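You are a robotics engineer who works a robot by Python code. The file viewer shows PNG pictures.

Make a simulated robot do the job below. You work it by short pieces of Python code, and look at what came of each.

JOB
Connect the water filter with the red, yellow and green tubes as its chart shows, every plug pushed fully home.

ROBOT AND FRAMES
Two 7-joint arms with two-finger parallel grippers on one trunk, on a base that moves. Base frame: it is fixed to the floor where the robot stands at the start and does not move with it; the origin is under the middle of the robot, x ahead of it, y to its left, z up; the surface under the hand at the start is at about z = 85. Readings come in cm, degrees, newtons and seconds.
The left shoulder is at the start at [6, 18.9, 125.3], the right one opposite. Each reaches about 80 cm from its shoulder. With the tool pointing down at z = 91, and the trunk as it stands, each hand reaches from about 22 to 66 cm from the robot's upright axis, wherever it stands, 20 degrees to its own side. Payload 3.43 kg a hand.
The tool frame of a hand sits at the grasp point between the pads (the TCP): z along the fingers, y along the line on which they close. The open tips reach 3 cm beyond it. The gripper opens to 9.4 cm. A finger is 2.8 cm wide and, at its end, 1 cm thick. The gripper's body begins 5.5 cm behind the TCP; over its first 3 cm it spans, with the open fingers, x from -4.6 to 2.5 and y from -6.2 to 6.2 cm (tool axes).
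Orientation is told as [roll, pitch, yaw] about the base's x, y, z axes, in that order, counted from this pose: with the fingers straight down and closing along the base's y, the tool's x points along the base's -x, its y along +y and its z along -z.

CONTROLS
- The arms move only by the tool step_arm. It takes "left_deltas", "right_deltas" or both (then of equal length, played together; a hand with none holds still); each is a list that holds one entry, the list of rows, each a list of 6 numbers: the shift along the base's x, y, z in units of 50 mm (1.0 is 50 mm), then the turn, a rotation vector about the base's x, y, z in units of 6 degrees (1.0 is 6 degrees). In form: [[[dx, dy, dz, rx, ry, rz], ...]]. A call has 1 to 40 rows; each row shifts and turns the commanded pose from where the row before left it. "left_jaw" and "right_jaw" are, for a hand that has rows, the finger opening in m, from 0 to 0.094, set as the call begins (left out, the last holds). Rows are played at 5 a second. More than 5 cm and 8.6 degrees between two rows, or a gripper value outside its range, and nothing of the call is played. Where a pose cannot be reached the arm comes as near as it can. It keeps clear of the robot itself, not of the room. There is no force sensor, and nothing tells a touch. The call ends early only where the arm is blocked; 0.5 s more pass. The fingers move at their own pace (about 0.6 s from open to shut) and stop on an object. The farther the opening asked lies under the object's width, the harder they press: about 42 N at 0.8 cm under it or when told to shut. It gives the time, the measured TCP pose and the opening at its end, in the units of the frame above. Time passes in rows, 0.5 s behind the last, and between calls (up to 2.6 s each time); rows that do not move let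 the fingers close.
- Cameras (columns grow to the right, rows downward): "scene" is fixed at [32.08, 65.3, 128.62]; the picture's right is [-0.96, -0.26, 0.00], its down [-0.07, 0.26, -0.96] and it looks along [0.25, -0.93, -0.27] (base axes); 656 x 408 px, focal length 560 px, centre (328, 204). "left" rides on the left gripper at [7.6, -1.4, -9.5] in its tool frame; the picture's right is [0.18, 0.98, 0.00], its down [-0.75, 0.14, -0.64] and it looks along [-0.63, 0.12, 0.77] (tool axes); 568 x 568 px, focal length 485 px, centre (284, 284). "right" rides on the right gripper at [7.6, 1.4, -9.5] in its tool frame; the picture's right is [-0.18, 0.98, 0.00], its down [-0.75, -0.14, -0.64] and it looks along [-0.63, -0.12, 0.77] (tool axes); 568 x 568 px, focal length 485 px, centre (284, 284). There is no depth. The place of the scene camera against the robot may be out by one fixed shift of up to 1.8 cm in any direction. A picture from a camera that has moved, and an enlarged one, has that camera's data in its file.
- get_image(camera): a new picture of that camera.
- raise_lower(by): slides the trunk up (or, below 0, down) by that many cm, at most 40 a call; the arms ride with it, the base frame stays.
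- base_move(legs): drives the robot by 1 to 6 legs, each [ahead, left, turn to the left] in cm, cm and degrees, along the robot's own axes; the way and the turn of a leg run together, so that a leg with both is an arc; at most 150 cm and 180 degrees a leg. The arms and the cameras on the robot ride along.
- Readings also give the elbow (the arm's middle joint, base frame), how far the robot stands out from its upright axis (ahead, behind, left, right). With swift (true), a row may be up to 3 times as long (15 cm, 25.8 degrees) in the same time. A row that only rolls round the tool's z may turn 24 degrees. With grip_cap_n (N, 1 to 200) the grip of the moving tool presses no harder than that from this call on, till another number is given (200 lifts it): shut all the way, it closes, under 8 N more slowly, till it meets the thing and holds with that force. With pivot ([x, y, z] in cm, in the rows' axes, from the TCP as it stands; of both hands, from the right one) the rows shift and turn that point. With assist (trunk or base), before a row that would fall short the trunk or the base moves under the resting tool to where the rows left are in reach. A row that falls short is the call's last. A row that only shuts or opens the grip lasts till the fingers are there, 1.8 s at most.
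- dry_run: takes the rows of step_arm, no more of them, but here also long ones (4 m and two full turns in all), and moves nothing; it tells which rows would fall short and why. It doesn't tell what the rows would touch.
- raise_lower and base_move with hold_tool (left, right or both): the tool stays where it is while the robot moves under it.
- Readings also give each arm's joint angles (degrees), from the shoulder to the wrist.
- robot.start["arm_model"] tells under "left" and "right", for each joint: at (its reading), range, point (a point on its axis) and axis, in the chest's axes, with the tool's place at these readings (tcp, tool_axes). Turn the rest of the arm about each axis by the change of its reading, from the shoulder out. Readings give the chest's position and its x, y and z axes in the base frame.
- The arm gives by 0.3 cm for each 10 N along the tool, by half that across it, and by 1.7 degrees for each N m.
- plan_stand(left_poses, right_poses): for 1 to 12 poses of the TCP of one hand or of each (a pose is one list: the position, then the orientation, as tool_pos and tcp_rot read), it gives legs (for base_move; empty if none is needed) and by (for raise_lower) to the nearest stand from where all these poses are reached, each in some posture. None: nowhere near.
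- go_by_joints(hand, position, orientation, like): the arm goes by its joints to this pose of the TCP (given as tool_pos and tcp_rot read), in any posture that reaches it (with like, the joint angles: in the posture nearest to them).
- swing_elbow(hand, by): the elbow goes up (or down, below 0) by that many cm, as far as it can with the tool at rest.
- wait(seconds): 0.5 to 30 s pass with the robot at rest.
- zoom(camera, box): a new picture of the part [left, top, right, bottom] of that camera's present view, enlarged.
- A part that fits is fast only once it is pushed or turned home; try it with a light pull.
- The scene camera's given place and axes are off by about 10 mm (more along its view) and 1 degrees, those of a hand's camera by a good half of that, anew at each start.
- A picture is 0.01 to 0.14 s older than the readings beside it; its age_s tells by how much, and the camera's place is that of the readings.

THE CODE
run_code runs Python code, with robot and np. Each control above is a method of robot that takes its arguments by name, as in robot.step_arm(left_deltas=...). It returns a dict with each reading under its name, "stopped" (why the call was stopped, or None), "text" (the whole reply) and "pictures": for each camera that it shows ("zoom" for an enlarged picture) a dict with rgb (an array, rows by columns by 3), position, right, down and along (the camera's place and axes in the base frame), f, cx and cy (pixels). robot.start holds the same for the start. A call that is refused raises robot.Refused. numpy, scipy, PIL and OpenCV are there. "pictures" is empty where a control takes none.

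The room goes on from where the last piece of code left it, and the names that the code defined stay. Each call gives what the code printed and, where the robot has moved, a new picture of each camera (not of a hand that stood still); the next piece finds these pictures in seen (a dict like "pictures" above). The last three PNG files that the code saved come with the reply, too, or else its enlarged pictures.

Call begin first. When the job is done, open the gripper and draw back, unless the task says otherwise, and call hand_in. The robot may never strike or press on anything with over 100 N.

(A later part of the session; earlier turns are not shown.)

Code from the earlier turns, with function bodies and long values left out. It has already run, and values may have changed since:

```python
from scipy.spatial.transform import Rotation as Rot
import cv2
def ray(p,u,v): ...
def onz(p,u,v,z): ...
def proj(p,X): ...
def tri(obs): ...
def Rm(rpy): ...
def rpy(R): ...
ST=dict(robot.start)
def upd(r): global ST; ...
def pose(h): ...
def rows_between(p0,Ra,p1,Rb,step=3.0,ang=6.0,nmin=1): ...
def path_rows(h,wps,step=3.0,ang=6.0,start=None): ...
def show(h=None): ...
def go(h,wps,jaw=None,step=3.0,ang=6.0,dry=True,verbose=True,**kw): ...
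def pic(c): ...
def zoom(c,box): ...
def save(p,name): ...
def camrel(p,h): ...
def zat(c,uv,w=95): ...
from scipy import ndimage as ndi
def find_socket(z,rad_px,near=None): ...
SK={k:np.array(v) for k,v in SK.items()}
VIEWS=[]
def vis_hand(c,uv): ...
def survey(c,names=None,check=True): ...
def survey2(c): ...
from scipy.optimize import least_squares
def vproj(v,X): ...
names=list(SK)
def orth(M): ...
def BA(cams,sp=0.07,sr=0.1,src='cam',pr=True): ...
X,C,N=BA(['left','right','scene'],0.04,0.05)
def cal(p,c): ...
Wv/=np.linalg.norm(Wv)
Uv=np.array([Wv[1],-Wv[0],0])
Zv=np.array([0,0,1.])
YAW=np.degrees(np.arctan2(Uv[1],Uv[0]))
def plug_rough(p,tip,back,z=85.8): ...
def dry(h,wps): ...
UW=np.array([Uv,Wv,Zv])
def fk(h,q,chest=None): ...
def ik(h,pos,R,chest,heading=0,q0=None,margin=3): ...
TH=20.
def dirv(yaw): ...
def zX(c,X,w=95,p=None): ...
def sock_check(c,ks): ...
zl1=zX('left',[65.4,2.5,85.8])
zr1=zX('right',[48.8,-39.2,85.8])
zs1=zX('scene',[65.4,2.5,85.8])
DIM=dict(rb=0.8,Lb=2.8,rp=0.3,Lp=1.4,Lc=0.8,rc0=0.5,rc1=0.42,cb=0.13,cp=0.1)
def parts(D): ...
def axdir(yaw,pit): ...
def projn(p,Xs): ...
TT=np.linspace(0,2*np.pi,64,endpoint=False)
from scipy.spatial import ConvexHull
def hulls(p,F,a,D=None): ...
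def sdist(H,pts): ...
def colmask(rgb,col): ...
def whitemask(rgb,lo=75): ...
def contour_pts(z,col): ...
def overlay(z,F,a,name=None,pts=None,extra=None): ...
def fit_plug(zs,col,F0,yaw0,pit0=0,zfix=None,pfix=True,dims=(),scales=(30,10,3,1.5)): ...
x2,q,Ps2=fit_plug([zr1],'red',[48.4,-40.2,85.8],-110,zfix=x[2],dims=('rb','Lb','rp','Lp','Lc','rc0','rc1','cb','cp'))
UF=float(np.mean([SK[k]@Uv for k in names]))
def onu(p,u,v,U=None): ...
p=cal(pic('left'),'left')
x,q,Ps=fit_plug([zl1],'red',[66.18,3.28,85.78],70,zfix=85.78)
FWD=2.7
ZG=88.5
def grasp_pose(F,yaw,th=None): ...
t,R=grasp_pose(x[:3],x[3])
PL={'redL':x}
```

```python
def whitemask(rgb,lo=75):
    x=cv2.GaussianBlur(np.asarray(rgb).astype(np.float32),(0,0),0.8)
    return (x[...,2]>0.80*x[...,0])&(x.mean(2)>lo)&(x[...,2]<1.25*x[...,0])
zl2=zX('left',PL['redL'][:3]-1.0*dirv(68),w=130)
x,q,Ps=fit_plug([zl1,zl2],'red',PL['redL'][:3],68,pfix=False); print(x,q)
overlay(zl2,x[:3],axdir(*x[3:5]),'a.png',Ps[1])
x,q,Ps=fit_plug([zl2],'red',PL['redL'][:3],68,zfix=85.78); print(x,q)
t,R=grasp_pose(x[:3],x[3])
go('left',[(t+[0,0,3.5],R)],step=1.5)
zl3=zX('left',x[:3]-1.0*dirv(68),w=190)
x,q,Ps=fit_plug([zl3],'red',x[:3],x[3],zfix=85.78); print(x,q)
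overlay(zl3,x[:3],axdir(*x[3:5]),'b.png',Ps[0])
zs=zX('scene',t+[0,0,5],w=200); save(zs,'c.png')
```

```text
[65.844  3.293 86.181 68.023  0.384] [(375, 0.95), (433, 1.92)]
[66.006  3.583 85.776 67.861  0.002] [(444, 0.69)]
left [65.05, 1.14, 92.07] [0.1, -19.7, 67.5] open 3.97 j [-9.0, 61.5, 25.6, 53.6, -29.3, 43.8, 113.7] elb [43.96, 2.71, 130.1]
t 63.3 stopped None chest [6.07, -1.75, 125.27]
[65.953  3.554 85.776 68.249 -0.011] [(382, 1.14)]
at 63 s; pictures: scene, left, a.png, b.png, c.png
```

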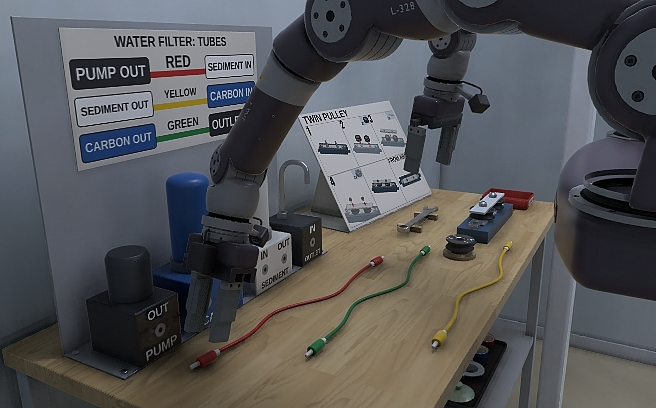

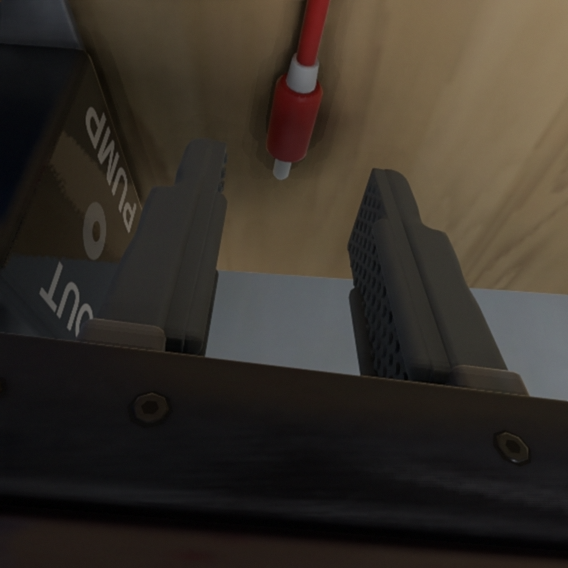

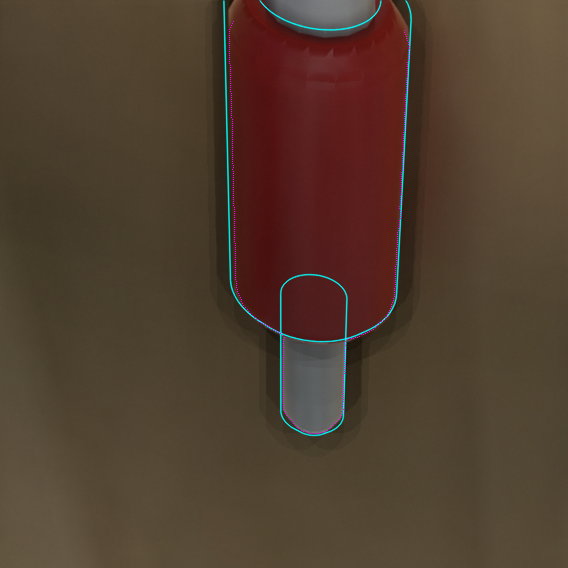

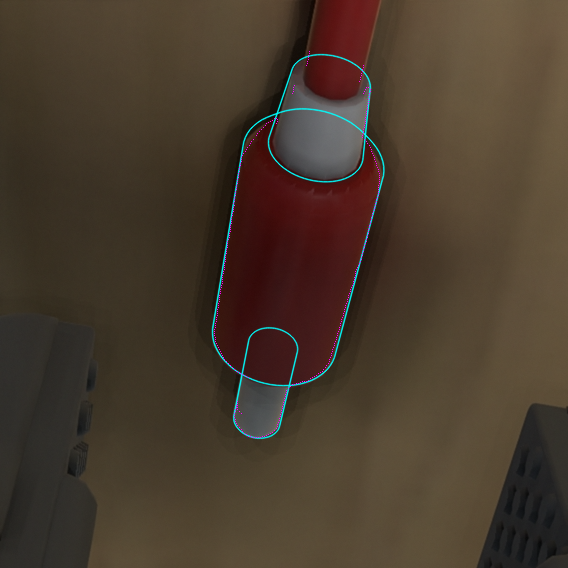

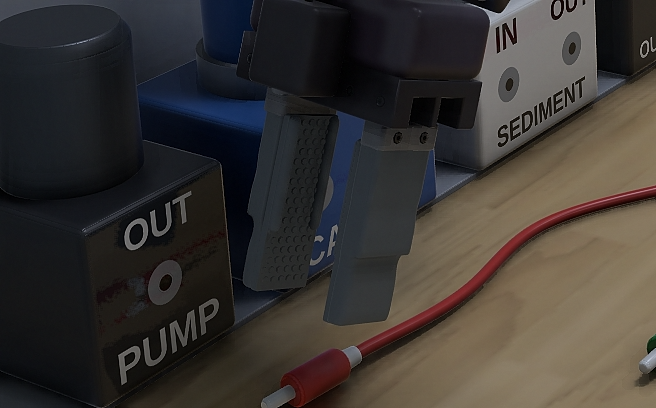

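```python
MOUNT={}
for c in ('left','right'):
    vs=[v for v in VIEWS if v['cam']==c]
    tp=np.mean([v['tcp'][1].T@(v['pos']-v['tcp'][0]) for v in vs],0)
    Rr_=orth(np.mean([v['tcp'][1].T@v['Rc'] for v in vs],0))
    MOUNT[c]=(tp+Rr_@C[c][:3], Rr_@Rot.from_rotvec(C[c][3:],degrees=True).as_matrix())
    print(c,MOUNT[c])
def tool_from(p):
    tm,Rmnt=MOUNT[p['cam']]; Rc=np.array([p['right'],p['down'],p['along']]).T
    R=Rc@Rmnt.T; return p['position']-R@tm,R
def tool_now(h):
    return tool_from(cal(pic(h),h))
def step_to(h,t,R,start=None,jaw=None,step=1.0,ang=4.0,**kw):
    start=start or tool_now(h)
    rows=path_rows(h,[(t,R)],step,ang,start=start)
    a={h+'_deltas':[rows]}
    if jaw is not None: a[h+'_jaw']=jaw
    r=upd(robot.step_arm(**a,**kw))
    if r['stopped']: print('STOPPED',r['stopped'])
    return r
def rel(h,d,n=1,rv=(0,0,0),jaw=None,**kw):
    a={h+'_deltas':[[list(map(float,np.r_[np.array(d)/5/n,np.array(rv)/6/n]))]*n]}
    if jaw is not None: a[h+'_jaw']=jaw
    r=upd(robot.step_arm(**a,**kw))
    if r['stopped']: print('STOPPED',r['stopped'])
    return r
def plug_in_tool(z,x):
    t,R=tool_from(z); return R.T@(x[:3]-t), R.T@axdir(*x[3:5])
ZG=88.47
t,R=grasp_pose(x[:3],68.1); print('target',t,'now',tool_from(zl3)[0],rpy(tool_from(zl3)[1]))
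step_to('left',t+[0,0,1.0],R,start=tool_from(zl3))
tn,Rn=tool_now('left'); print(tn,rpy(Rn)); show('left')
zl4=zX('left',x[:3]-1.0*dirv(68),w=230)
x,q,Ps=fit_plug([zl4],'red',x[:3],x[3],zfix=85.78); print(x,q,plug_in_tool(zl4,x))
overlay(zl4,x[:3],axdir(*x[3:5]),'b.png',Ps[0])
zs=zX('scene',t+[0,0,3],w=200); save(zs,'c.png')
```

```text
left (array([ 7.045, -1.515, -9.676]), array([[ 0.177, -0.753, -0.634],
       [ 0.984,  0.137,  0.112],
       [ 0.003, -0.644,  0.765]]))
right (array([ 6.714,  0.796, -9.496]), array([[-0.172, -0.759, -0.628],
       [ 0.985, -0.135, -0.107],
       [-0.003, -0.637,  0.771]]))
target [64.946  1.048 88.47 ] now [64.827  1.17  92.088] [  0.054 -19.725  67.583]
[65.011  1.055 89.37 ] [ -0.262 -19.997  68.129]
left [64.96, 1.04, 89.53] [-0.3, -20.1, 68.1] open 3.97 j [-9.2, 66.3, 24.9, 50.1, -30.2, 43.2, 115.4] elb [44.12, 2.83, 127.9]
t 64.3 stopped None chest [6.09, -1.75, 125.27]
[65.966  3.411 85.776 68.576  0.002] [(287, 1.51)] (array([-1.161,  0.01 ,  4.247]), array([-0.94 ,  0.009,  0.342]))
at 64 s; pictures: scene, left, b.png, c.png
```

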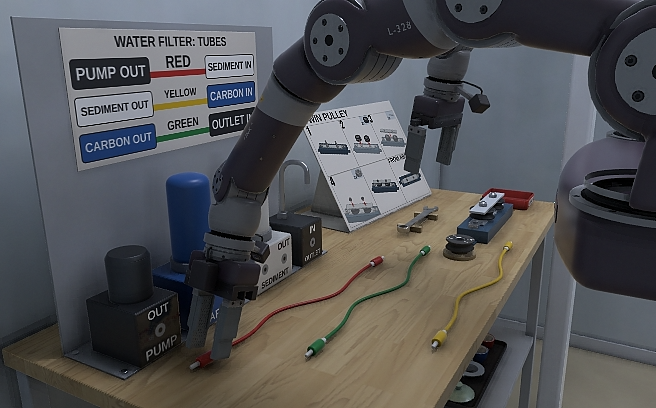

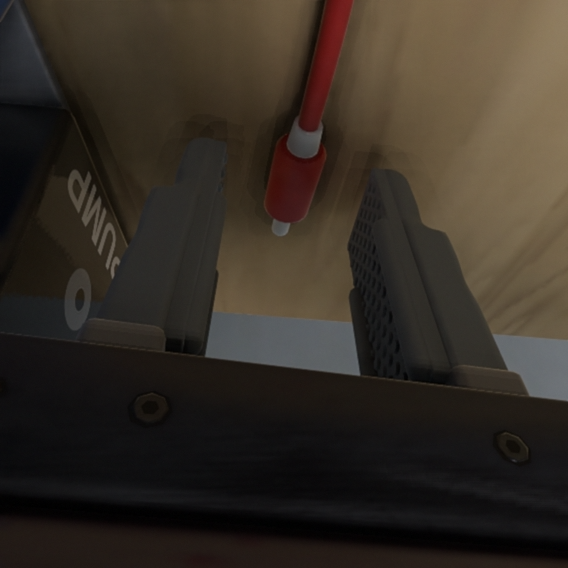

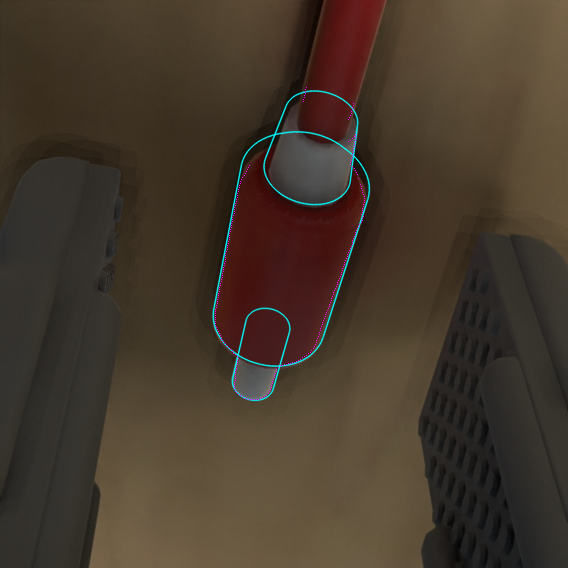

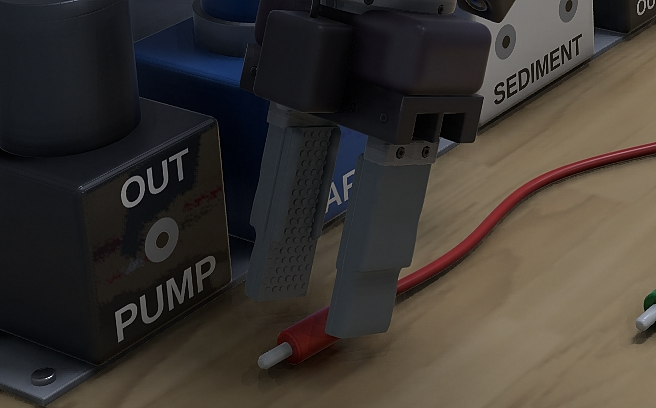

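```python
def finger_overlay(z,h,op,name):
    t,R=tool_now(h); im=np.ascontiguousarray(np.asarray(z['rgb']).astype(np.uint8)).copy()
    for sg in(1,-1):
        for yy in (op/2,op/2+1):
            P=np.array([[-1.4,sg*yy,0],[-1.4,sg*yy,3],[1.4,sg*yy,3],[1.4,sg*yy,0]])@R.T+t
            cv2.polylines(im,[np.round(projn(z,P)).astype(np.int32)],False,(0,255,255),1,cv2.LINE_AA)
    im=overlay(dict(z,rgb=im),x[:3],axdir(*x[3:5])); save(im,name)
rel('left',[0,0,-0.95],n=2)
print(tool_now('left')[0]); show('left')
zs=zX('scene',t+[0,0,-1],w=110); finger_overlay(zs,'left',4.0,'a.png')
rel('left',[0,0,0],n=3,jaw=0.0)
show('left')
zs=zX('scene',t+[0,0,-1],w=110); finger_overlay(zs,'left',1.4,'b.png')
zl5=zX('left',x[:3]-0.6*dirv(68),w=160); save(zl5,'c.png')
```

```text
[65.013  0.96  88.549]
left [65.14, 0.96, 88.51] [-0.2, -20.1, 68.2] open 3.97 j [-9.2, 68.1, 24.6, 48.9, -30.3, 43.0, 115.6] elb [44.29, 2.63, 126.83]
t 65.0 stopped None chest [6.09, -1.75, 125.26]
left [65.11, 0.95, 88.52] [-0.2, -20.1, 68.2] open 1.33 j [-9.2, 68.1, 24.6, 48.9, -30.3, 43.1, 115.6] elb [44.29, 2.63, 126.83]
t 65.9 stopped None chest [6.07, -1.75, 125.26]
at 66 s; pictures: scene, left, a.png, b.png, c.png
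```

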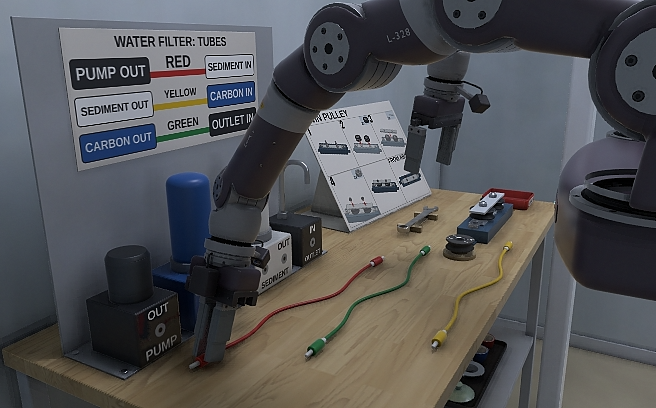

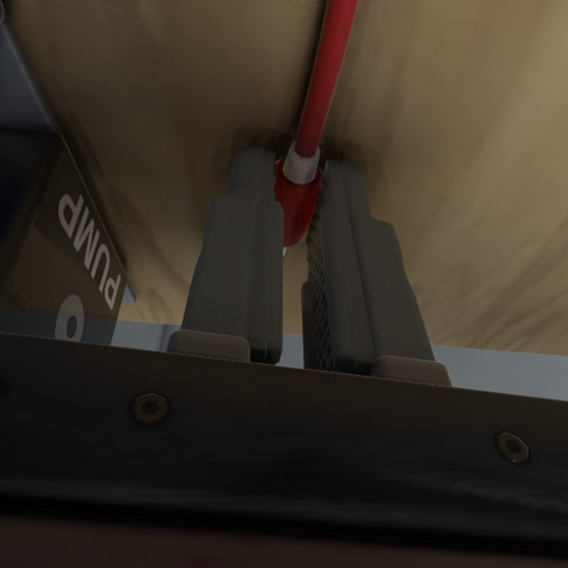

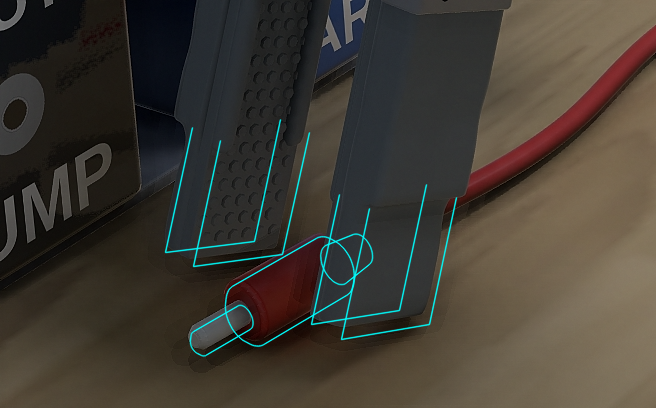

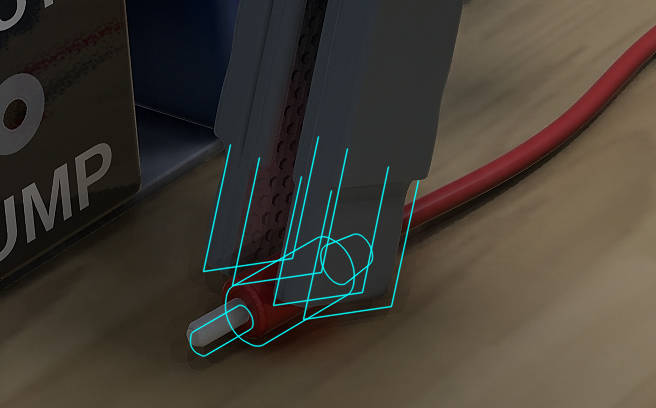

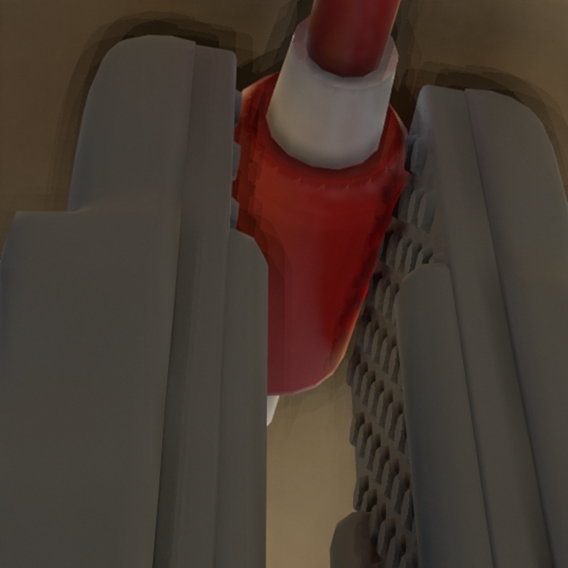

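```python
t0,Rg=tool_now('left')
rel('left',[0,0,2.0],n=3)
RI=Rm([0,-TH,YAW])
def ins_tcp(k,gap):  # gap: pin tip to the face
    return SK[k]-(FWD+1.4+gap)*Uv+[0,0,2.72]
t1=t0+[0,0,4.0]-1.5*Uv
go('left',[(t1,Rg),(ins_tcp('pump',3.0),RI)],step=1.0,ang=4.0)
```

```text
left [65.29, 4.21, 92.26] [0.3, -20.3, -15.2] open 1.32 j [2.8, 65.3, -1.9, 96.8, -47.9, -1.0, 45.2] elb [45.77, 8.76, 135.9]
t 72.2 stopped None chest [6.09, -1.7, 125.27]
at 73 s; pictures: scene, left
```

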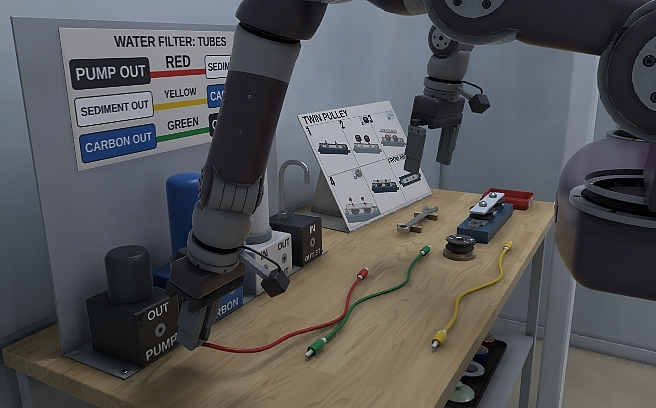

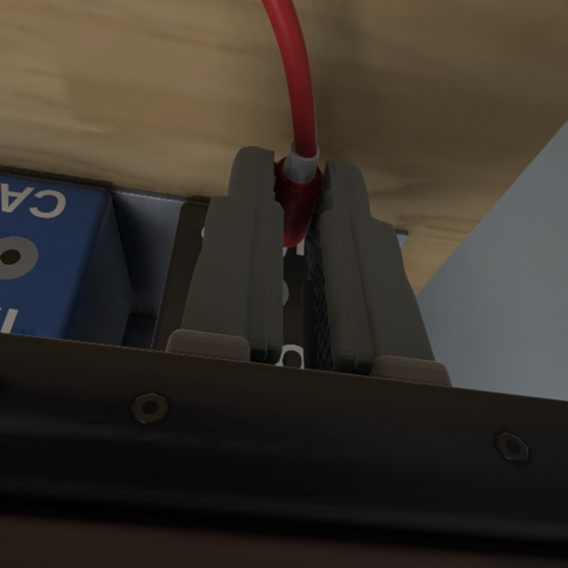

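```python
def look_pose(h,Xt,yaw,tilt,dist,uv=(284,240)):
    R=Rm([0,-tilt,yaw]); tm,Rmnt=MOUNT[h]; Rc=R@Rmnt
    d=Rc@np.array([(uv[0]-284)/485.2,(uv[1]-284)/485.2,1]); d/=np.linalg.norm(d)
    cp=np.array(Xt)-dist*d; return cp-R@tm,R,cp
tv,Rv,cp=look_pose('right',SK['pump']-1.5*Uv,YAW+68,25,30)
print(UW@tv,UW@cp)
r=go('right',[([48,-25,106],[0,-15,0]),(tv+[0,0,3],Rv),(tv,Rv)])
```

```text
[59.813  7.434 99.166] [ 55.291  -1.631 104.934]
right [59.85, -8.4, 99.11] [0.0, -24.7, 53.1] open 9.36 j [-22.4, 64.9, -8.5, 88.1, 46.3, 24.4, -86.5] elb [36.31, -17.38, 137.91]
t 77.0 stopped None chest [6.32, -1.55, 125.09]
at 77 s; pictures: scene, right
```

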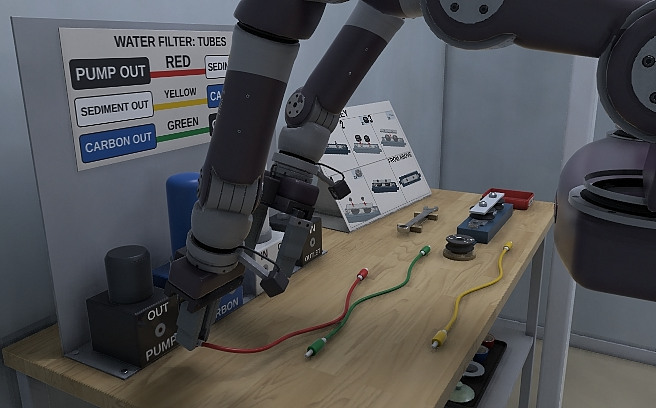

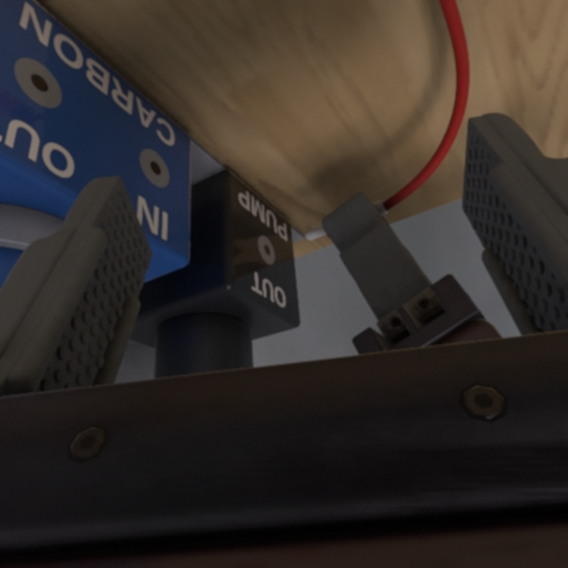

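```python
Ft,at=np.array([-1.161,0.0,4.247])-0.85*np.array([0.342,0,0.94]),np.array([-0.94,0,0.342])
tl,Rl=tool_now('left'); F=tl+Rl@Ft; a=Rl@at
print('F uwz rel socket',UW@(F-SK['pump']),UW@a)
zr=zX('right',SK['pump']-4*Uv,w=150); overlay(zr,F,a,'a.png',extra=[proj(zr,SK['pump'])])
zl=zX('left',F-1.5*a,w=150); overlay(zl,F,a,'b.png',extra=[proj(zl,SK['pump'])])
zs=zX('scene',SK['pump']-4*Uv,w=110); overlay(zs,F,a,'c.png',extra=[proj(zs,SK['pump'])]);
```

```text
F uwz rel socket [-4.481  0.063 -0.076] [1.    0.001 0.004]
at 77 s; pictures: a.png, b.png, c.png
```

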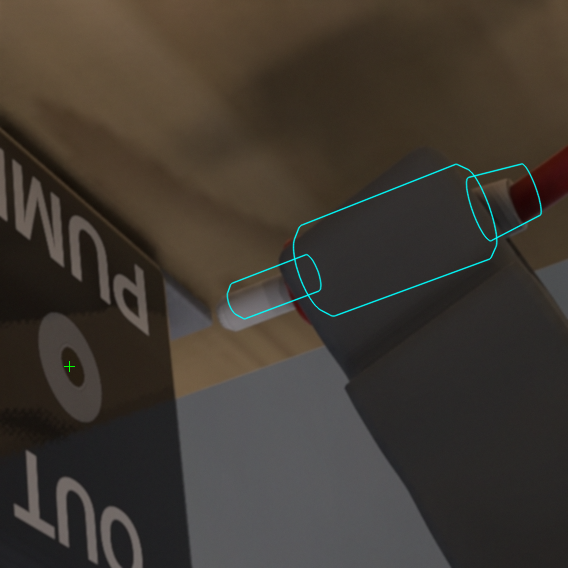

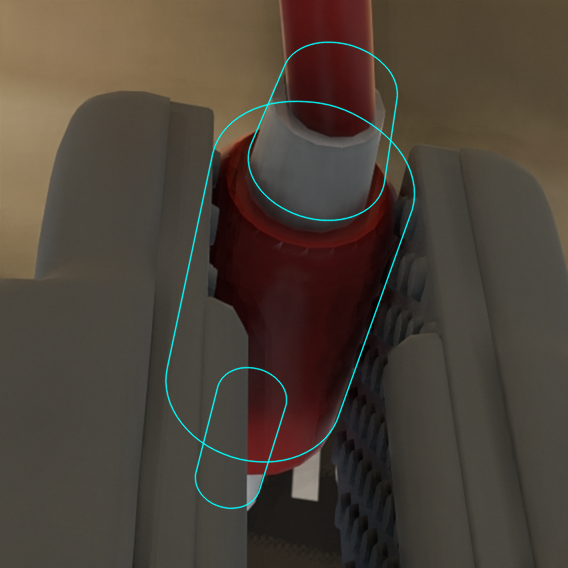

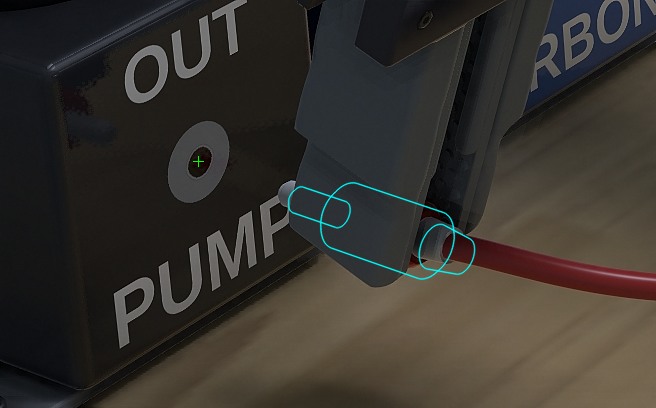

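```python
def ray_box(o,D,lo,hi,tmax):
    with np.errstate(divide='ignore',invalid='ignore'):
        t1=(lo-o)/D;t2=(hi-o)/D
    tn=np.minimum(t1,t2).max(1);tf=np.maximum(t1,t2).min(1)
    return (tn<tf)&(tf>0)&(tn<tmax)
def finger_boxes(op=1.33,m=0.1):
    B=[]
    for sg in(1,-1):
        for (x0,x1,y0,y1,z0,z1) in [(-1.4,1.4,op/2+0.1,op/2+1.1,-6,3),(-1.5,1.5,op/2+0.1,op/2+1.7,-6,0.8),(1.0,1.5,op/2-0.3,op/2+1,-6,0.9),(-1.5,-1.0,op/2-0.3,op/2+1,-6,0.9)]:
            ys=sorted([sg*y0,sg*y1]); B.append((np.array([x0-m,ys[0]-m*0.5,z0]),np.array([x1+m,ys[1]+m*0.5,z1+m])))
    B.append((np.array([-4.6,-6.2,-20]),np.array([2.5,6.2,-5.3])))
    return B
def sil_samples(z,F,a,tool=None,op=1.33,plane=False,useparts=(0,1,2)):
    e1=np.cross(a,Zv);e1/=np.linalg.norm(e1);e2=np.cross(a,e1)
    Hs=hulls(z,F,a); out=[]; o=z['position']; sc=(o-F)@a
    for ip,(pt,(P,H)) in enumerate(zip(parts(DIM),Hs)):
        if ip not in useparts: continue
        Q=np.array([[s,r*np.cos(t),r*np.sin(t)] for s,r in pt for t in TT]); V=H.vertices
        acc=0
        for i in range(len(V)):
            i0,i1=V[i],V[(i+1)%len(V)]; d=P[i1]-P[i0]; Ld=np.linalg.norm(d)
            if Ld<1e-6: continue
            n=np.array([d[1],-d[0]])/Ld
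            while acc<Ld:
                f=acc/Ld; out.append((ip,Q[i0]*(1-f)+Q[i1]*f,n)); acc+=3.0
            acc-=Ld
    ipa=np.array([k[0] for k in out]);Q=np.array([k[1] for k in out]);Nn=np.array([k[2] for k in out])
    Xw=F+Q@np.array([a,e1,e2]); uv=projn(z,Xw); ok=np.ones(len(Q),bool)
    cs=[DIM['Lp']/2,-DIM['Lb']/2,-DIM['Lb']-DIM['Lc']/2]
    for j,(P,H) in enumerate(Hs):
        for ip in range(3):
            if ip!=j and abs(cs[j]-sc)<abs(cs[ip]-sc): ok&=~((ipa==ip)&(sdist(H,uv)<4))
    ok&=~((ipa==0)&(Q[:,0]<0.05))&~((ipa==2)&(Q[:,0]>-DIM['Lb']-0.05))&~((ipa==2)&(Q[:,0]<-DIM['Lb']-DIM['Lc']+0.05))
    ok&=~((ipa==1)&(Q[:,0]<-DIM['Lb']+0.2))
    Hh,Ww=z['rgb'].shape[:2]; ok&=(uv[:,0]>8)&(uv[:,0]<Ww-8)&(uv[:,1]>8)&(uv[:,1]<Hh-8)
    if tool is not None:
        t,R=tool; ol=R.T@(o-t); D=(Xw-o)@R
        for lo,hi in finger_boxes(op): ok&=~ray_box(ol,D,lo,hi,1.0)
    return ipa[ok],Q[ok],Nn[ok],uv[ok]
def lin(z):
    x=cv2.GaussianBlur(np.asarray(z['rgb']).astype(np.float32),(0,0),1.0); return np.sqrt(x+4)
def edge_fit(zs,F0,yaw0,pit0,tool=None,op=1.33,ranges=(16,10,6,4,3),prior=(0.3,1.5),useparts=(0,1,2)):
    x=np.r_[F0,yaw0,pit0]; x0=x.copy(); ims=[lin(z) for z in zs]
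    for rg in ranges:
        data=[]
        for z,im in zip(zs,ims):
            ipa,Q,Nn,uv=sil_samples(z,x[:3],axdir(*x[3:5]),tool,op,useparts=useparts)
            if len(Q)==0: data.append(None); continue
            ks=np.arange(-rg-3,rg+3.01,0.5); P=uv[:,None,:]+ks[None,:,None]*Nn[:,None,:]
            pr=np.stack([ndi.map_coordinates(im[...,c],[P[...,1]-.5,P[...,0]-.5],order=1,mode='nearest') for c in range(3)],-1)
            g=np.linalg.norm(ndi.gaussian_filter1d(pr,2,axis=1,order=1),axis=2)[:,6:-6]; kk=ks[6:-6]
            j=np.argmax(g*np.exp(-0.5*(kk/rg)**2),1); st=g[np.arange(len(j)),j]
            w=np.clip(st/0.08,0,1)*np.where(ipa==0,1.0,0.6)*((j>0)&(j<len(kk)-1))
            data.append((Q,Nn,uv+kk[j][:,None]*Nn,w))
        def dist(x):
            a=axdir(*x[3:5]);e1=np.cross(a,Zv);e1/=np.linalg.norm(e1);B=np.array([a,e1,np.cross(a,e1)])
            return [((projn(z,x[:3]+d[0]@B)-d[2])*d[1]).sum(1) if d is not None else np.zeros(0) for z,d in zip(zs,data)]
        sc=max(1.0,rg/4)
        def res(x):
            o=[d[3]*np.sign(r)*np.sqrt(np.log1p((r/sc)**2)) for r,d in zip(dist(x),data) if d is not None]
            return np.r_[np.concatenate(o),(x[:3]-x0[:3])/prior[0],(x[3:]-x0[3:])/prior[1]]
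        x=least_squares(res,x,x_scale=[.1,.1,.1,1,1]).x
    return x,[(len(r),round(float(np.median(np.abs(r))),2)) if len(r) else None for r in dist(x)],[d[2][d[3]>0.3] if d is not None else None for d in data]
def ring_fit(z,k,rg=14):
    # pixel shift of the socket ring against its prediction
    im=lin(z); t=np.linspace(0,2*np.pi,120,endpoint=False); sh=np.zeros(2)
    uv0=projn(z,SK[k]+RR*(np.outer(np.cos(t),Wv)+np.outer(np.sin(t),Zv))); c=projn(z,SK[k][None])[0]
    tg=np.roll(uv0,-1,0)-np.roll(uv0,1,0); Nn=np.c_[tg[:,1],-tg[:,0]]; Nn/=np.linalg.norm(Nn,axis=1)[:,None]
    Nn*=np.sign(((uv0-c)*Nn).sum(1))[:,None]; e=0
    for r in (rg,rg/2,3):
        uv=uv0+sh; ks=np.arange(-r-3,r+3.01,0.25); P=uv[:,None,:]+ks[None,:,None]*Nn[:,None,:]
        pr=np.stack([ndi.map_coordinates(im[...,c_],[P[...,1]-.5,P[...,0]-.5],order=1,mode='nearest') for c_ in range(3)],-1)
        g=np.linalg.norm(ndi.gaussian_filter1d(pr,4,axis=1,order=1),axis=2)[:,12:-12]; dd=ks[12:-12][np.argmax(g,1)]
        s=least_squares(lambda v:Nn@v[:2]+v[2]-dd,[0,0,0],loss='cauchy',f_scale=max(0.7,r/5)); sh+=s.x[:2]; e=s.x[2]
    return sh,round(e,2),round(float(np.median(np.abs(s.fun))),2)
RR=0.975
def pin_to(z,k,rg=14):
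    sh,e,m=ring_fit(z,k,rg); print(' ring',z['cam'],sh,e,m); return dict(z,cx=z['cx']+sh[0],cy=z['cy']+sh[1])
def montage(ims,name):
    H=max(i.shape[0] for i in ims); save(np.hstack([np.pad(i,((0,H-i.shape[0]),(0,0),(0,0))) for i in ims]),name)
zr=pin_to(zX('right',SK['pump']-3.6*Uv,w=140),'pump'); zs=pin_to(zs,'pump')
x,q,E=edge_fit([zr,zs],F+0.2*Uv+[0,0,0.1],YAW,0,tool=(tl,Rl))
print(UW@(x[:3]-SK['pump']),x[3]-YAW,x[4],q)
for z,e,n in zip([zr,zs,zl],E+[None],'abc'): overlay(z,x[:3],axdir(*x[3:5]),n+'.png',e)
```

```text
ring right [1.671 1.223] -0.4 0.16
 ring scene [0.06  0.144] -0.46 0.22
[-4.228  0.087  0.042] 0.8792441162453954 -0.2408620816898153 [(91, 0.41), (28, 1.0)]
at 77 s; pictures: a.png, b.png, c.png
```

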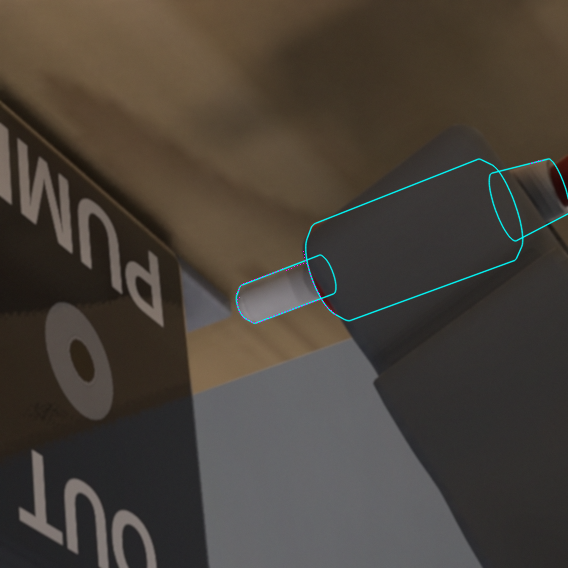

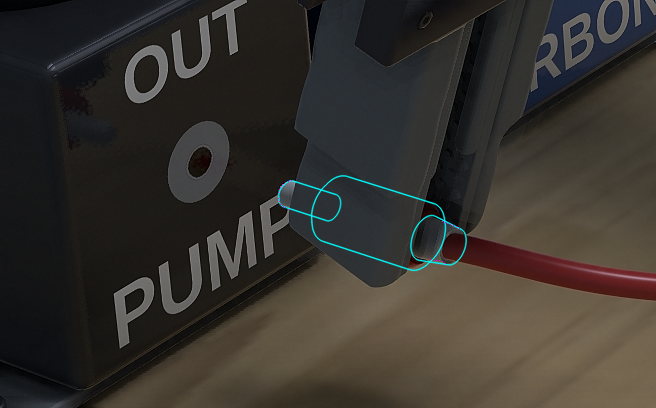

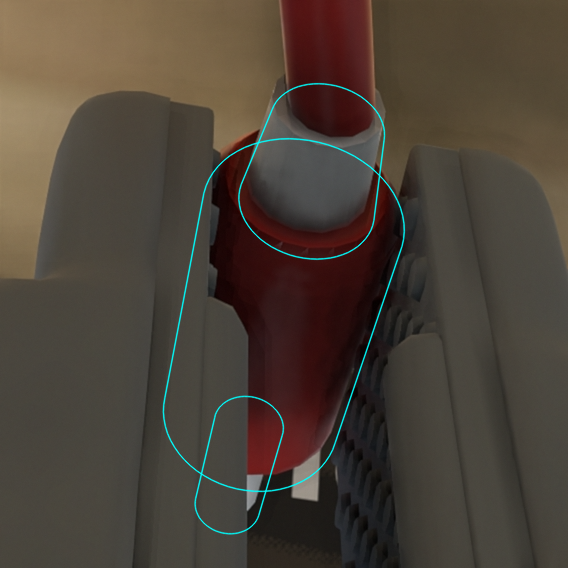

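```python
def measure(h,k,x,w=110,cams=None,tag='',prior=(0.3,1.0)):
    o='right' if h=='left' else 'left'; cams=cams or [o,'scene']
    tool=tool_now(h); mid=(SK[k]+x[:3]-1.0*Uv)/2
    zs=[pin_to(zX(c,mid,w=w),k) for c in cams]
    xn,q,E=edge_fit(zs,x[:3],x[3],x[4],tool=tool,op=ST[h+'_opening'],prior=prior)
    tip=xn[:3]+DIM['Lp']*axdir(*xn[3:5])
    print('F',UW@(xn[:3]-SK[k]),'tip',UW@(tip-SK[k]),'dyaw %.2f pit %.2f'%(xn[3]-YAW,xn[4]),q)
    print('  in tool',tool[1].T@(xn[:3]-tool[0]),'tool uwz',UW@(tool[0]-SK[k]))
    for z,e,n in zip(zs,E,'abc'): overlay(z,xn[:3],axdir(*xn[3:5]),n+'.png',e,extra=[proj(z,SK[k])])
    return xn,UW@(tip-SK[k])
def nudge(h,x,duwz,n=None,**kw):
    d=UW.T@np.array(duwz,float); n=n or int(max(1,np.ceil(np.linalg.norm(d)/0.5)))
    rel(h,d,n=n,**kw); x=x.copy(); x[:3]+=d; return x
x=nudge('left',x,[2.0,-0.10,-0.035])
x,tip=measure('left','pump',x)
```

```text
ring right [1.469 1.63 ] -0.65 0.16
 ring scene [0.043 0.084] -0.53 0.27
F [-2.295 -0.049 -0.088] tip [-0.895 -0.026 -0.091] dyaw 0.92 pit -0.13 [(70, 0.44), (28, 0.53)]
  in tool [-1.664 -0.045  3.486] tool uwz [-5.06 -0.02  2.61]
at 80 s; pictures: scene, left, a.png, b.png
```

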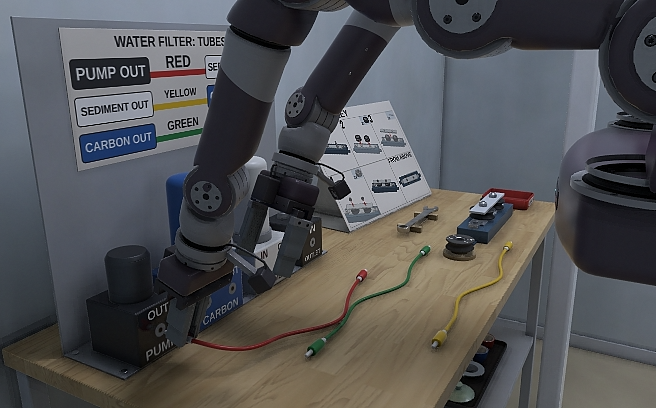

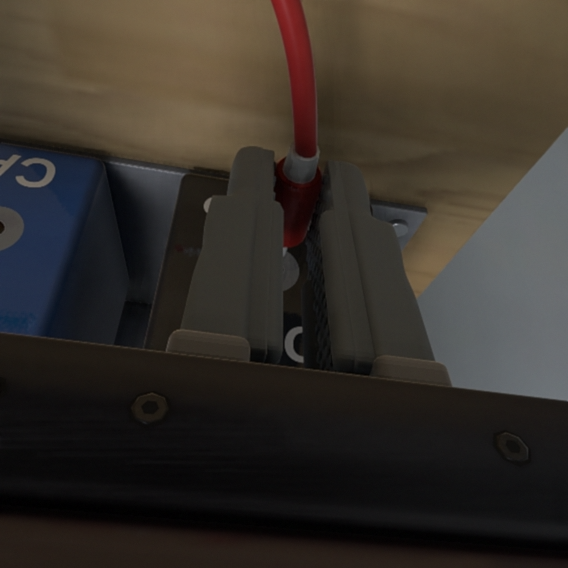

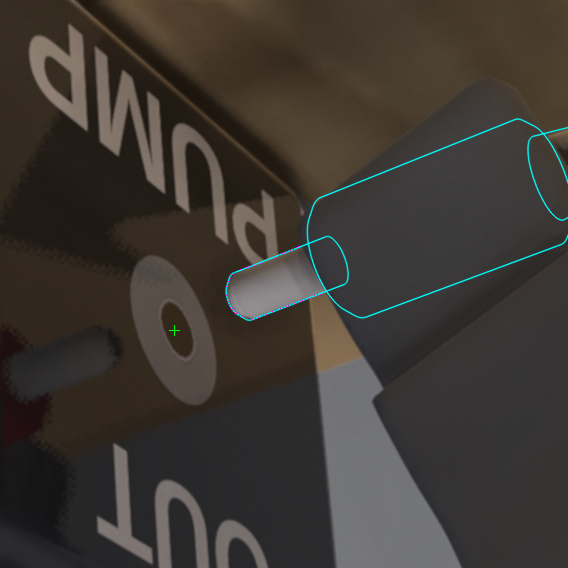

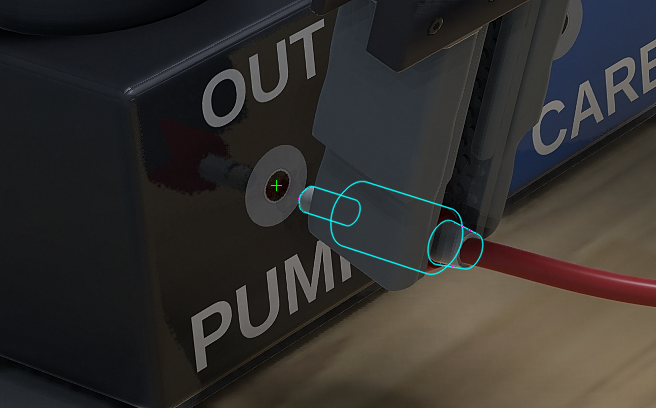

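```python
show('left')
x=nudge('left',x,[0.6,0.02,0.09])
x,tip=measure('left','pump',x); show('left')
```

```text
left [67.28, 3.66, 92.18] [0.1, -20.1, -14.9] open 1.32 j [2.6, 74.8, -12.8, 95.4, -162.9, -2.5, 160.7] elb [46.58, 8.11, 135.34]
t 79.8 stopped None chest [6.24, -1.49, 126.65]
 ring right [1.597 2.053] -0.73 0.27
 ring scene [-0.365 -0.073] -0.74 0.26
F [-1.856 -0.032 -0.029] tip [-0.457 -0.014 -0.039] dyaw 0.77 pit -0.42 [(70, 0.5), (23, 0.39)]
  in tool [-1.544 -0.068  3.587] tool uwz [-4.535  0.041  2.813]
left [67.7, 3.58, 92.25] [-0.1, -20.0, -14.9] open 1.32 j [2.7, 75.2, -13.0, 94.1, -164.6, -3.7, 162.3] elb [46.67, 8.56, 134.86]
t 80.6 stopped None chest [6.25, -1.49, 126.65]
at 81 s; pictures: scene, left, a.png, b.png
```

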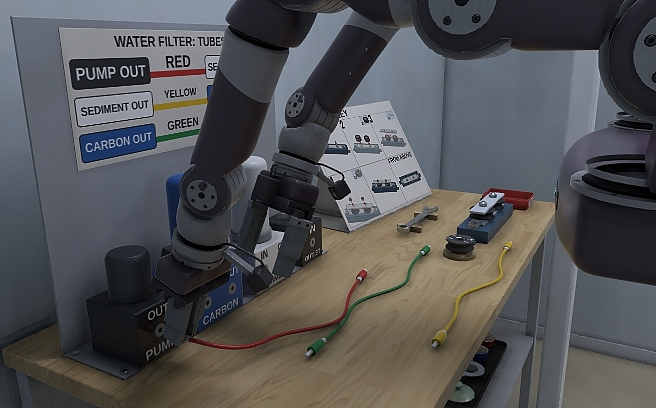

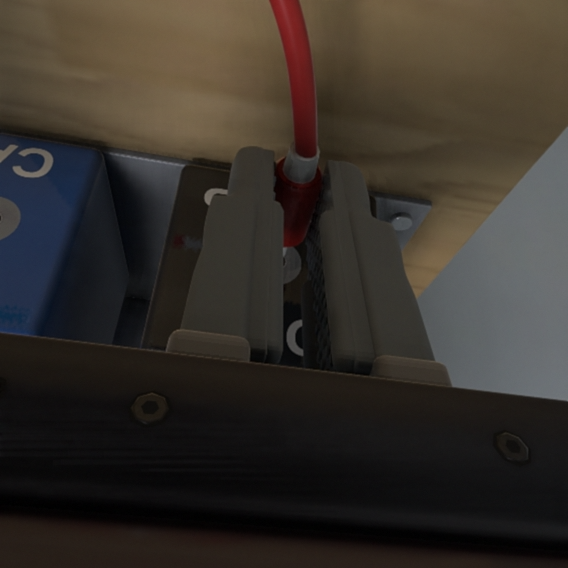

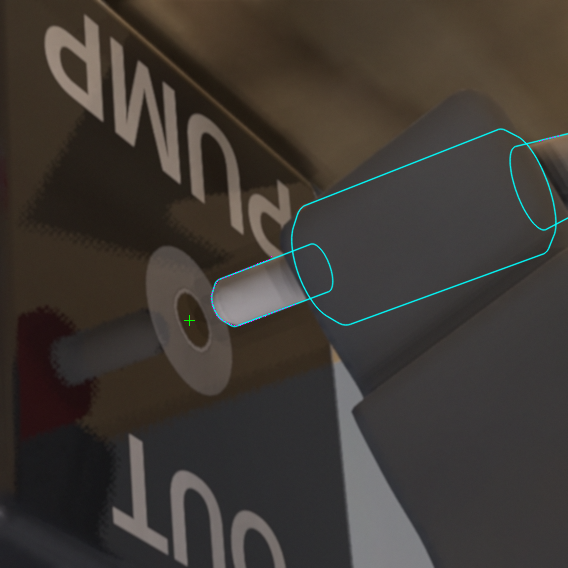

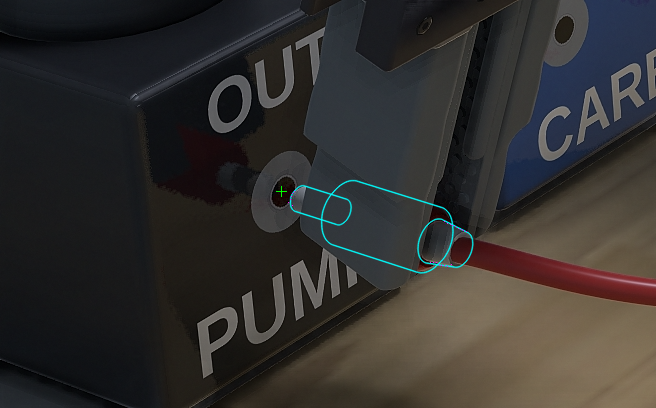

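```python
x=nudge('left',x,[-2.0,0,0]); show('left')
x=nudge('left',x,[-2.0,0,0.5]); show('left')
```

```text
left [65.79, 4.03, 92.25] [-0.2, -19.8, -14.9] open 1.32 j [2.8, 65.4, -1.9, 95.6, -135.7, -1.3, 133.3] elb [45.93, 8.73, 135.9]
t 82.0 stopped None chest [6.14, -1.52, 125.14]
left [63.82, 4.67, 92.84] [-0.1, -20.1, -14.8] open 1.32 j [2.9, 48.8, 26.6, 83.6, -129.7, -1.2, 127.1] elb [43.93, 9.49, 136.23]
t 83.4 stopped None chest [6.11, -1.52, 125.11]
at 84 s; pictures: scene, left
```

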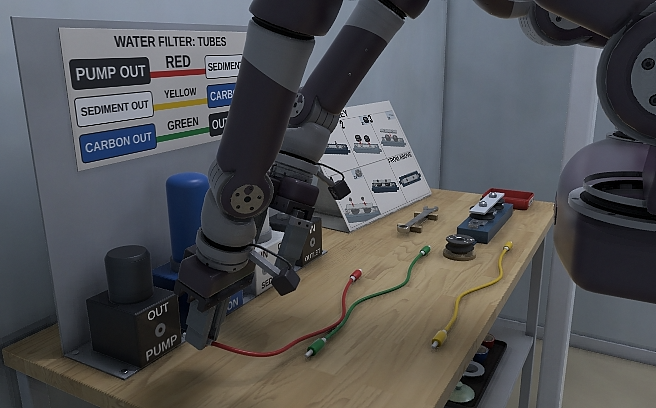

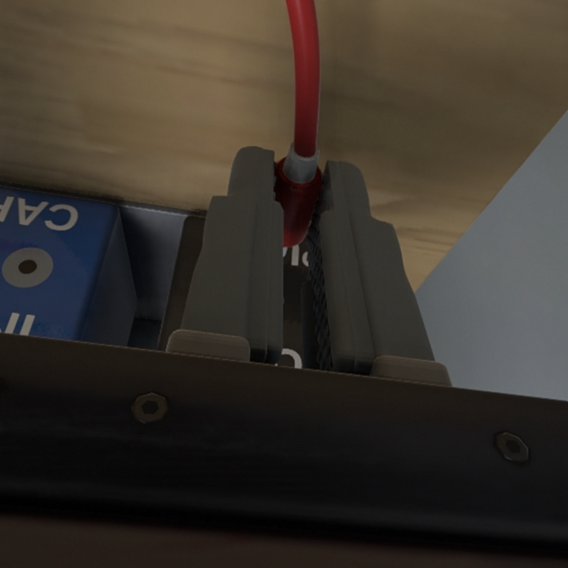

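```python
x=nudge('left',x,[-1.0,0,3.0]); show('left')
tl,Rl=tool_now('left'); qn=np.array(ST['left_joint angles']); ch=np.array(ST['chest position'])
qd,e=ik('left',tl,RI,ch,-15.0,q0=[2.9,35,55,62,0,8,-2.7]); print(qd,e)
Rb=Rot.from_euler('z',-15,degrees=True).as_matrix()
for f in np.linspace(0,1,6): print(UW@(Rb@fk('left',qn+(qd-qn)*f)[0]+ch-tl))
```

```text
left [62.75, 4.81, 95.76] [-0.2, -20.1, -14.8] open 1.32 j [2.9, 44.3, 23.7, 91.0, -129.0, -1.3, 126.4] elb [43.19, 9.34, 139.38]
t 86.7 stopped None chest [6.14, -1.53, 125.11]
[ 2.744 29.045 56.436 64.906  5.473  9.718 -8.046] 0.0002642926328159444
[-0.091  0.104  0.239]
[1.016 0.809 0.589]
[1.344 1.554 0.69 ]
[1.019 1.851 0.522]
[0.41  1.355 0.209]
[ 0. -0. -0.]
at 87 s; pictures: scene, left
```

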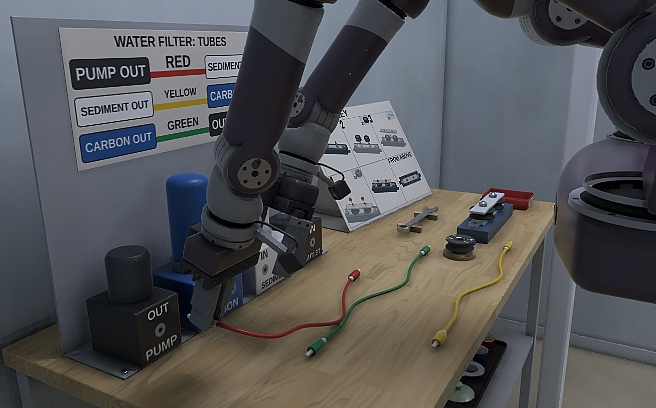

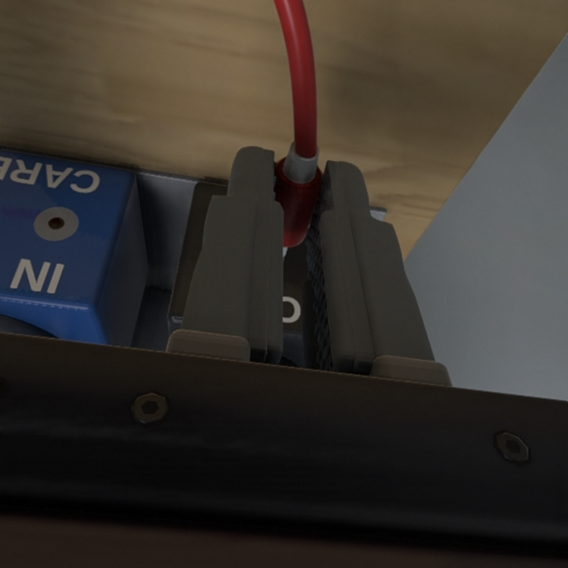

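```python
r=upd(robot.go_by_joints(hand='left',position=[float(v) for v in tl],orientation=[0,-TH,float(YAW)],like=[float(v) for v in qd])); show()
r=upd(robot.raise_lower(by=-9,hold_tool='both')); show()
```

```text
Traceback (most recent call last):
  File "code31", line 2, in <module>
    r=upd(robot.go_by_joints(hand='left',position=[float(v) for v in tl],orientation=[0,-TH,float(YAW)],like=[float(v) for v in qd])); show()
          ~~~~~~~~~~~~~~~~~~^^^^^^^^^^^^^^^^^^^^^^^^^^^^^^^^^^^^^^^^^^^^^^^^^^^^^^^^^^^^^^^^^^^^^^^^^^^^^^^^^^^^^^^^^^^^^^^^^^^^^^^^
Refused: it found no way there; nothing moved
at 87 s; pictures: scene
```

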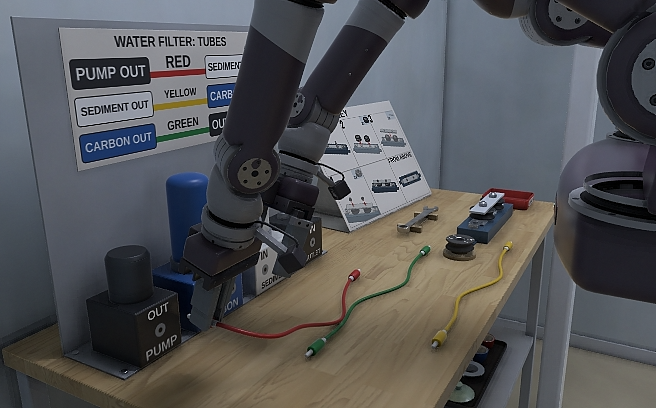

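```python
qn=np.array(ST['left_joint angles']); q2=qn.copy(); q2[5]+=12
R1=Rb@fk('left',qn)[1]; R2=Rb@fk('left',q2)[1]
rv=Rot.from_matrix(R2@R1.T).as_rotvec(degrees=True); print(UW@rv)
rel('left',-1.0*Uv,n=6,rv=rv); show('left')
tl2,_=tool_now('left')
Rside=Rot.from_rotvec(14*Uv,degrees=True).as_matrix()@RI
step_to('left',tl2,Rside,ang=2); show('left')
```

```text
[ 9.083 -7.089  3.352]
left [61.88, 5.2, 95.7] [9.8, -27.3, -15.7] open 1.32 j [-2.0, 33.3, 44.0, 84.4, -129.8, 13.7, 132.0] elb [40.46, 7.97, 138.58]
t 88.2 stopped None chest [6.11, -1.55, 125.11]
left [61.87, 5.15, 95.73] [15.0, -19.3, -20.1] open 1.32 j [-3.9, 49.0, 14.6, 99.0, -98.9, 14.9, 98.2] elb [42.96, 6.06, 139.61]
t 89.6 stopped None chest [6.12, -1.54, 125.11]
at 90 s; pictures: scene, left
```

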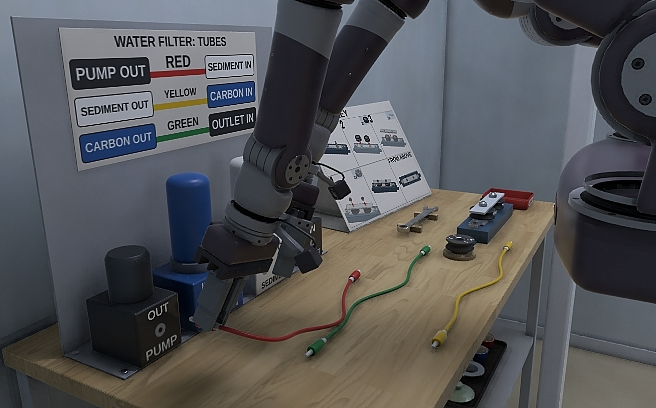

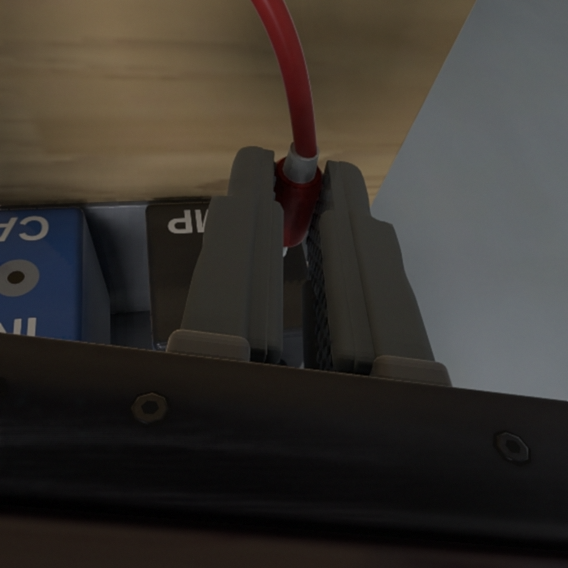

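```python
rel('right',-4*Wv+[0,0,1],n=3)
r=upd(robot.raise_lower(by=-9,hold_tool='both')); show()
step_to('left',tl2+[0,0,-1],RI,ang=2); show('left')
```

```text
left [61.71, 5.18, 95.84] [14.9, -19.4, -20.1] open 1.32 j [-3.8, 43.4, -1.7, 112.1, -66.5, 16.0, 64.6] elb [39.23, 7.47, 137.32]
right [58.63, -12.33, 100.18] [0.0, -24.7, 53.0] open 9.36 j [-17.8, 51.4, -10.8, 95.5, 36.4, 32.8, -79.3] elb [32.38, -20.12, 136.16]
t 93.2 stopped None chest [6.15, -1.62, 116.21]
left [61.83, 5.36, 94.55] [0.3, -20.4, -15.3] open 1.32 j [3.0, 48.3, -9.8, 116.7, 10.3, 4.6, -13.3] elb [40.46, 9.97, 137.14]
t 95.6 stopped None chest [6.16, -1.59, 116.2]
at 96 s; pictures: scene, right, left
```

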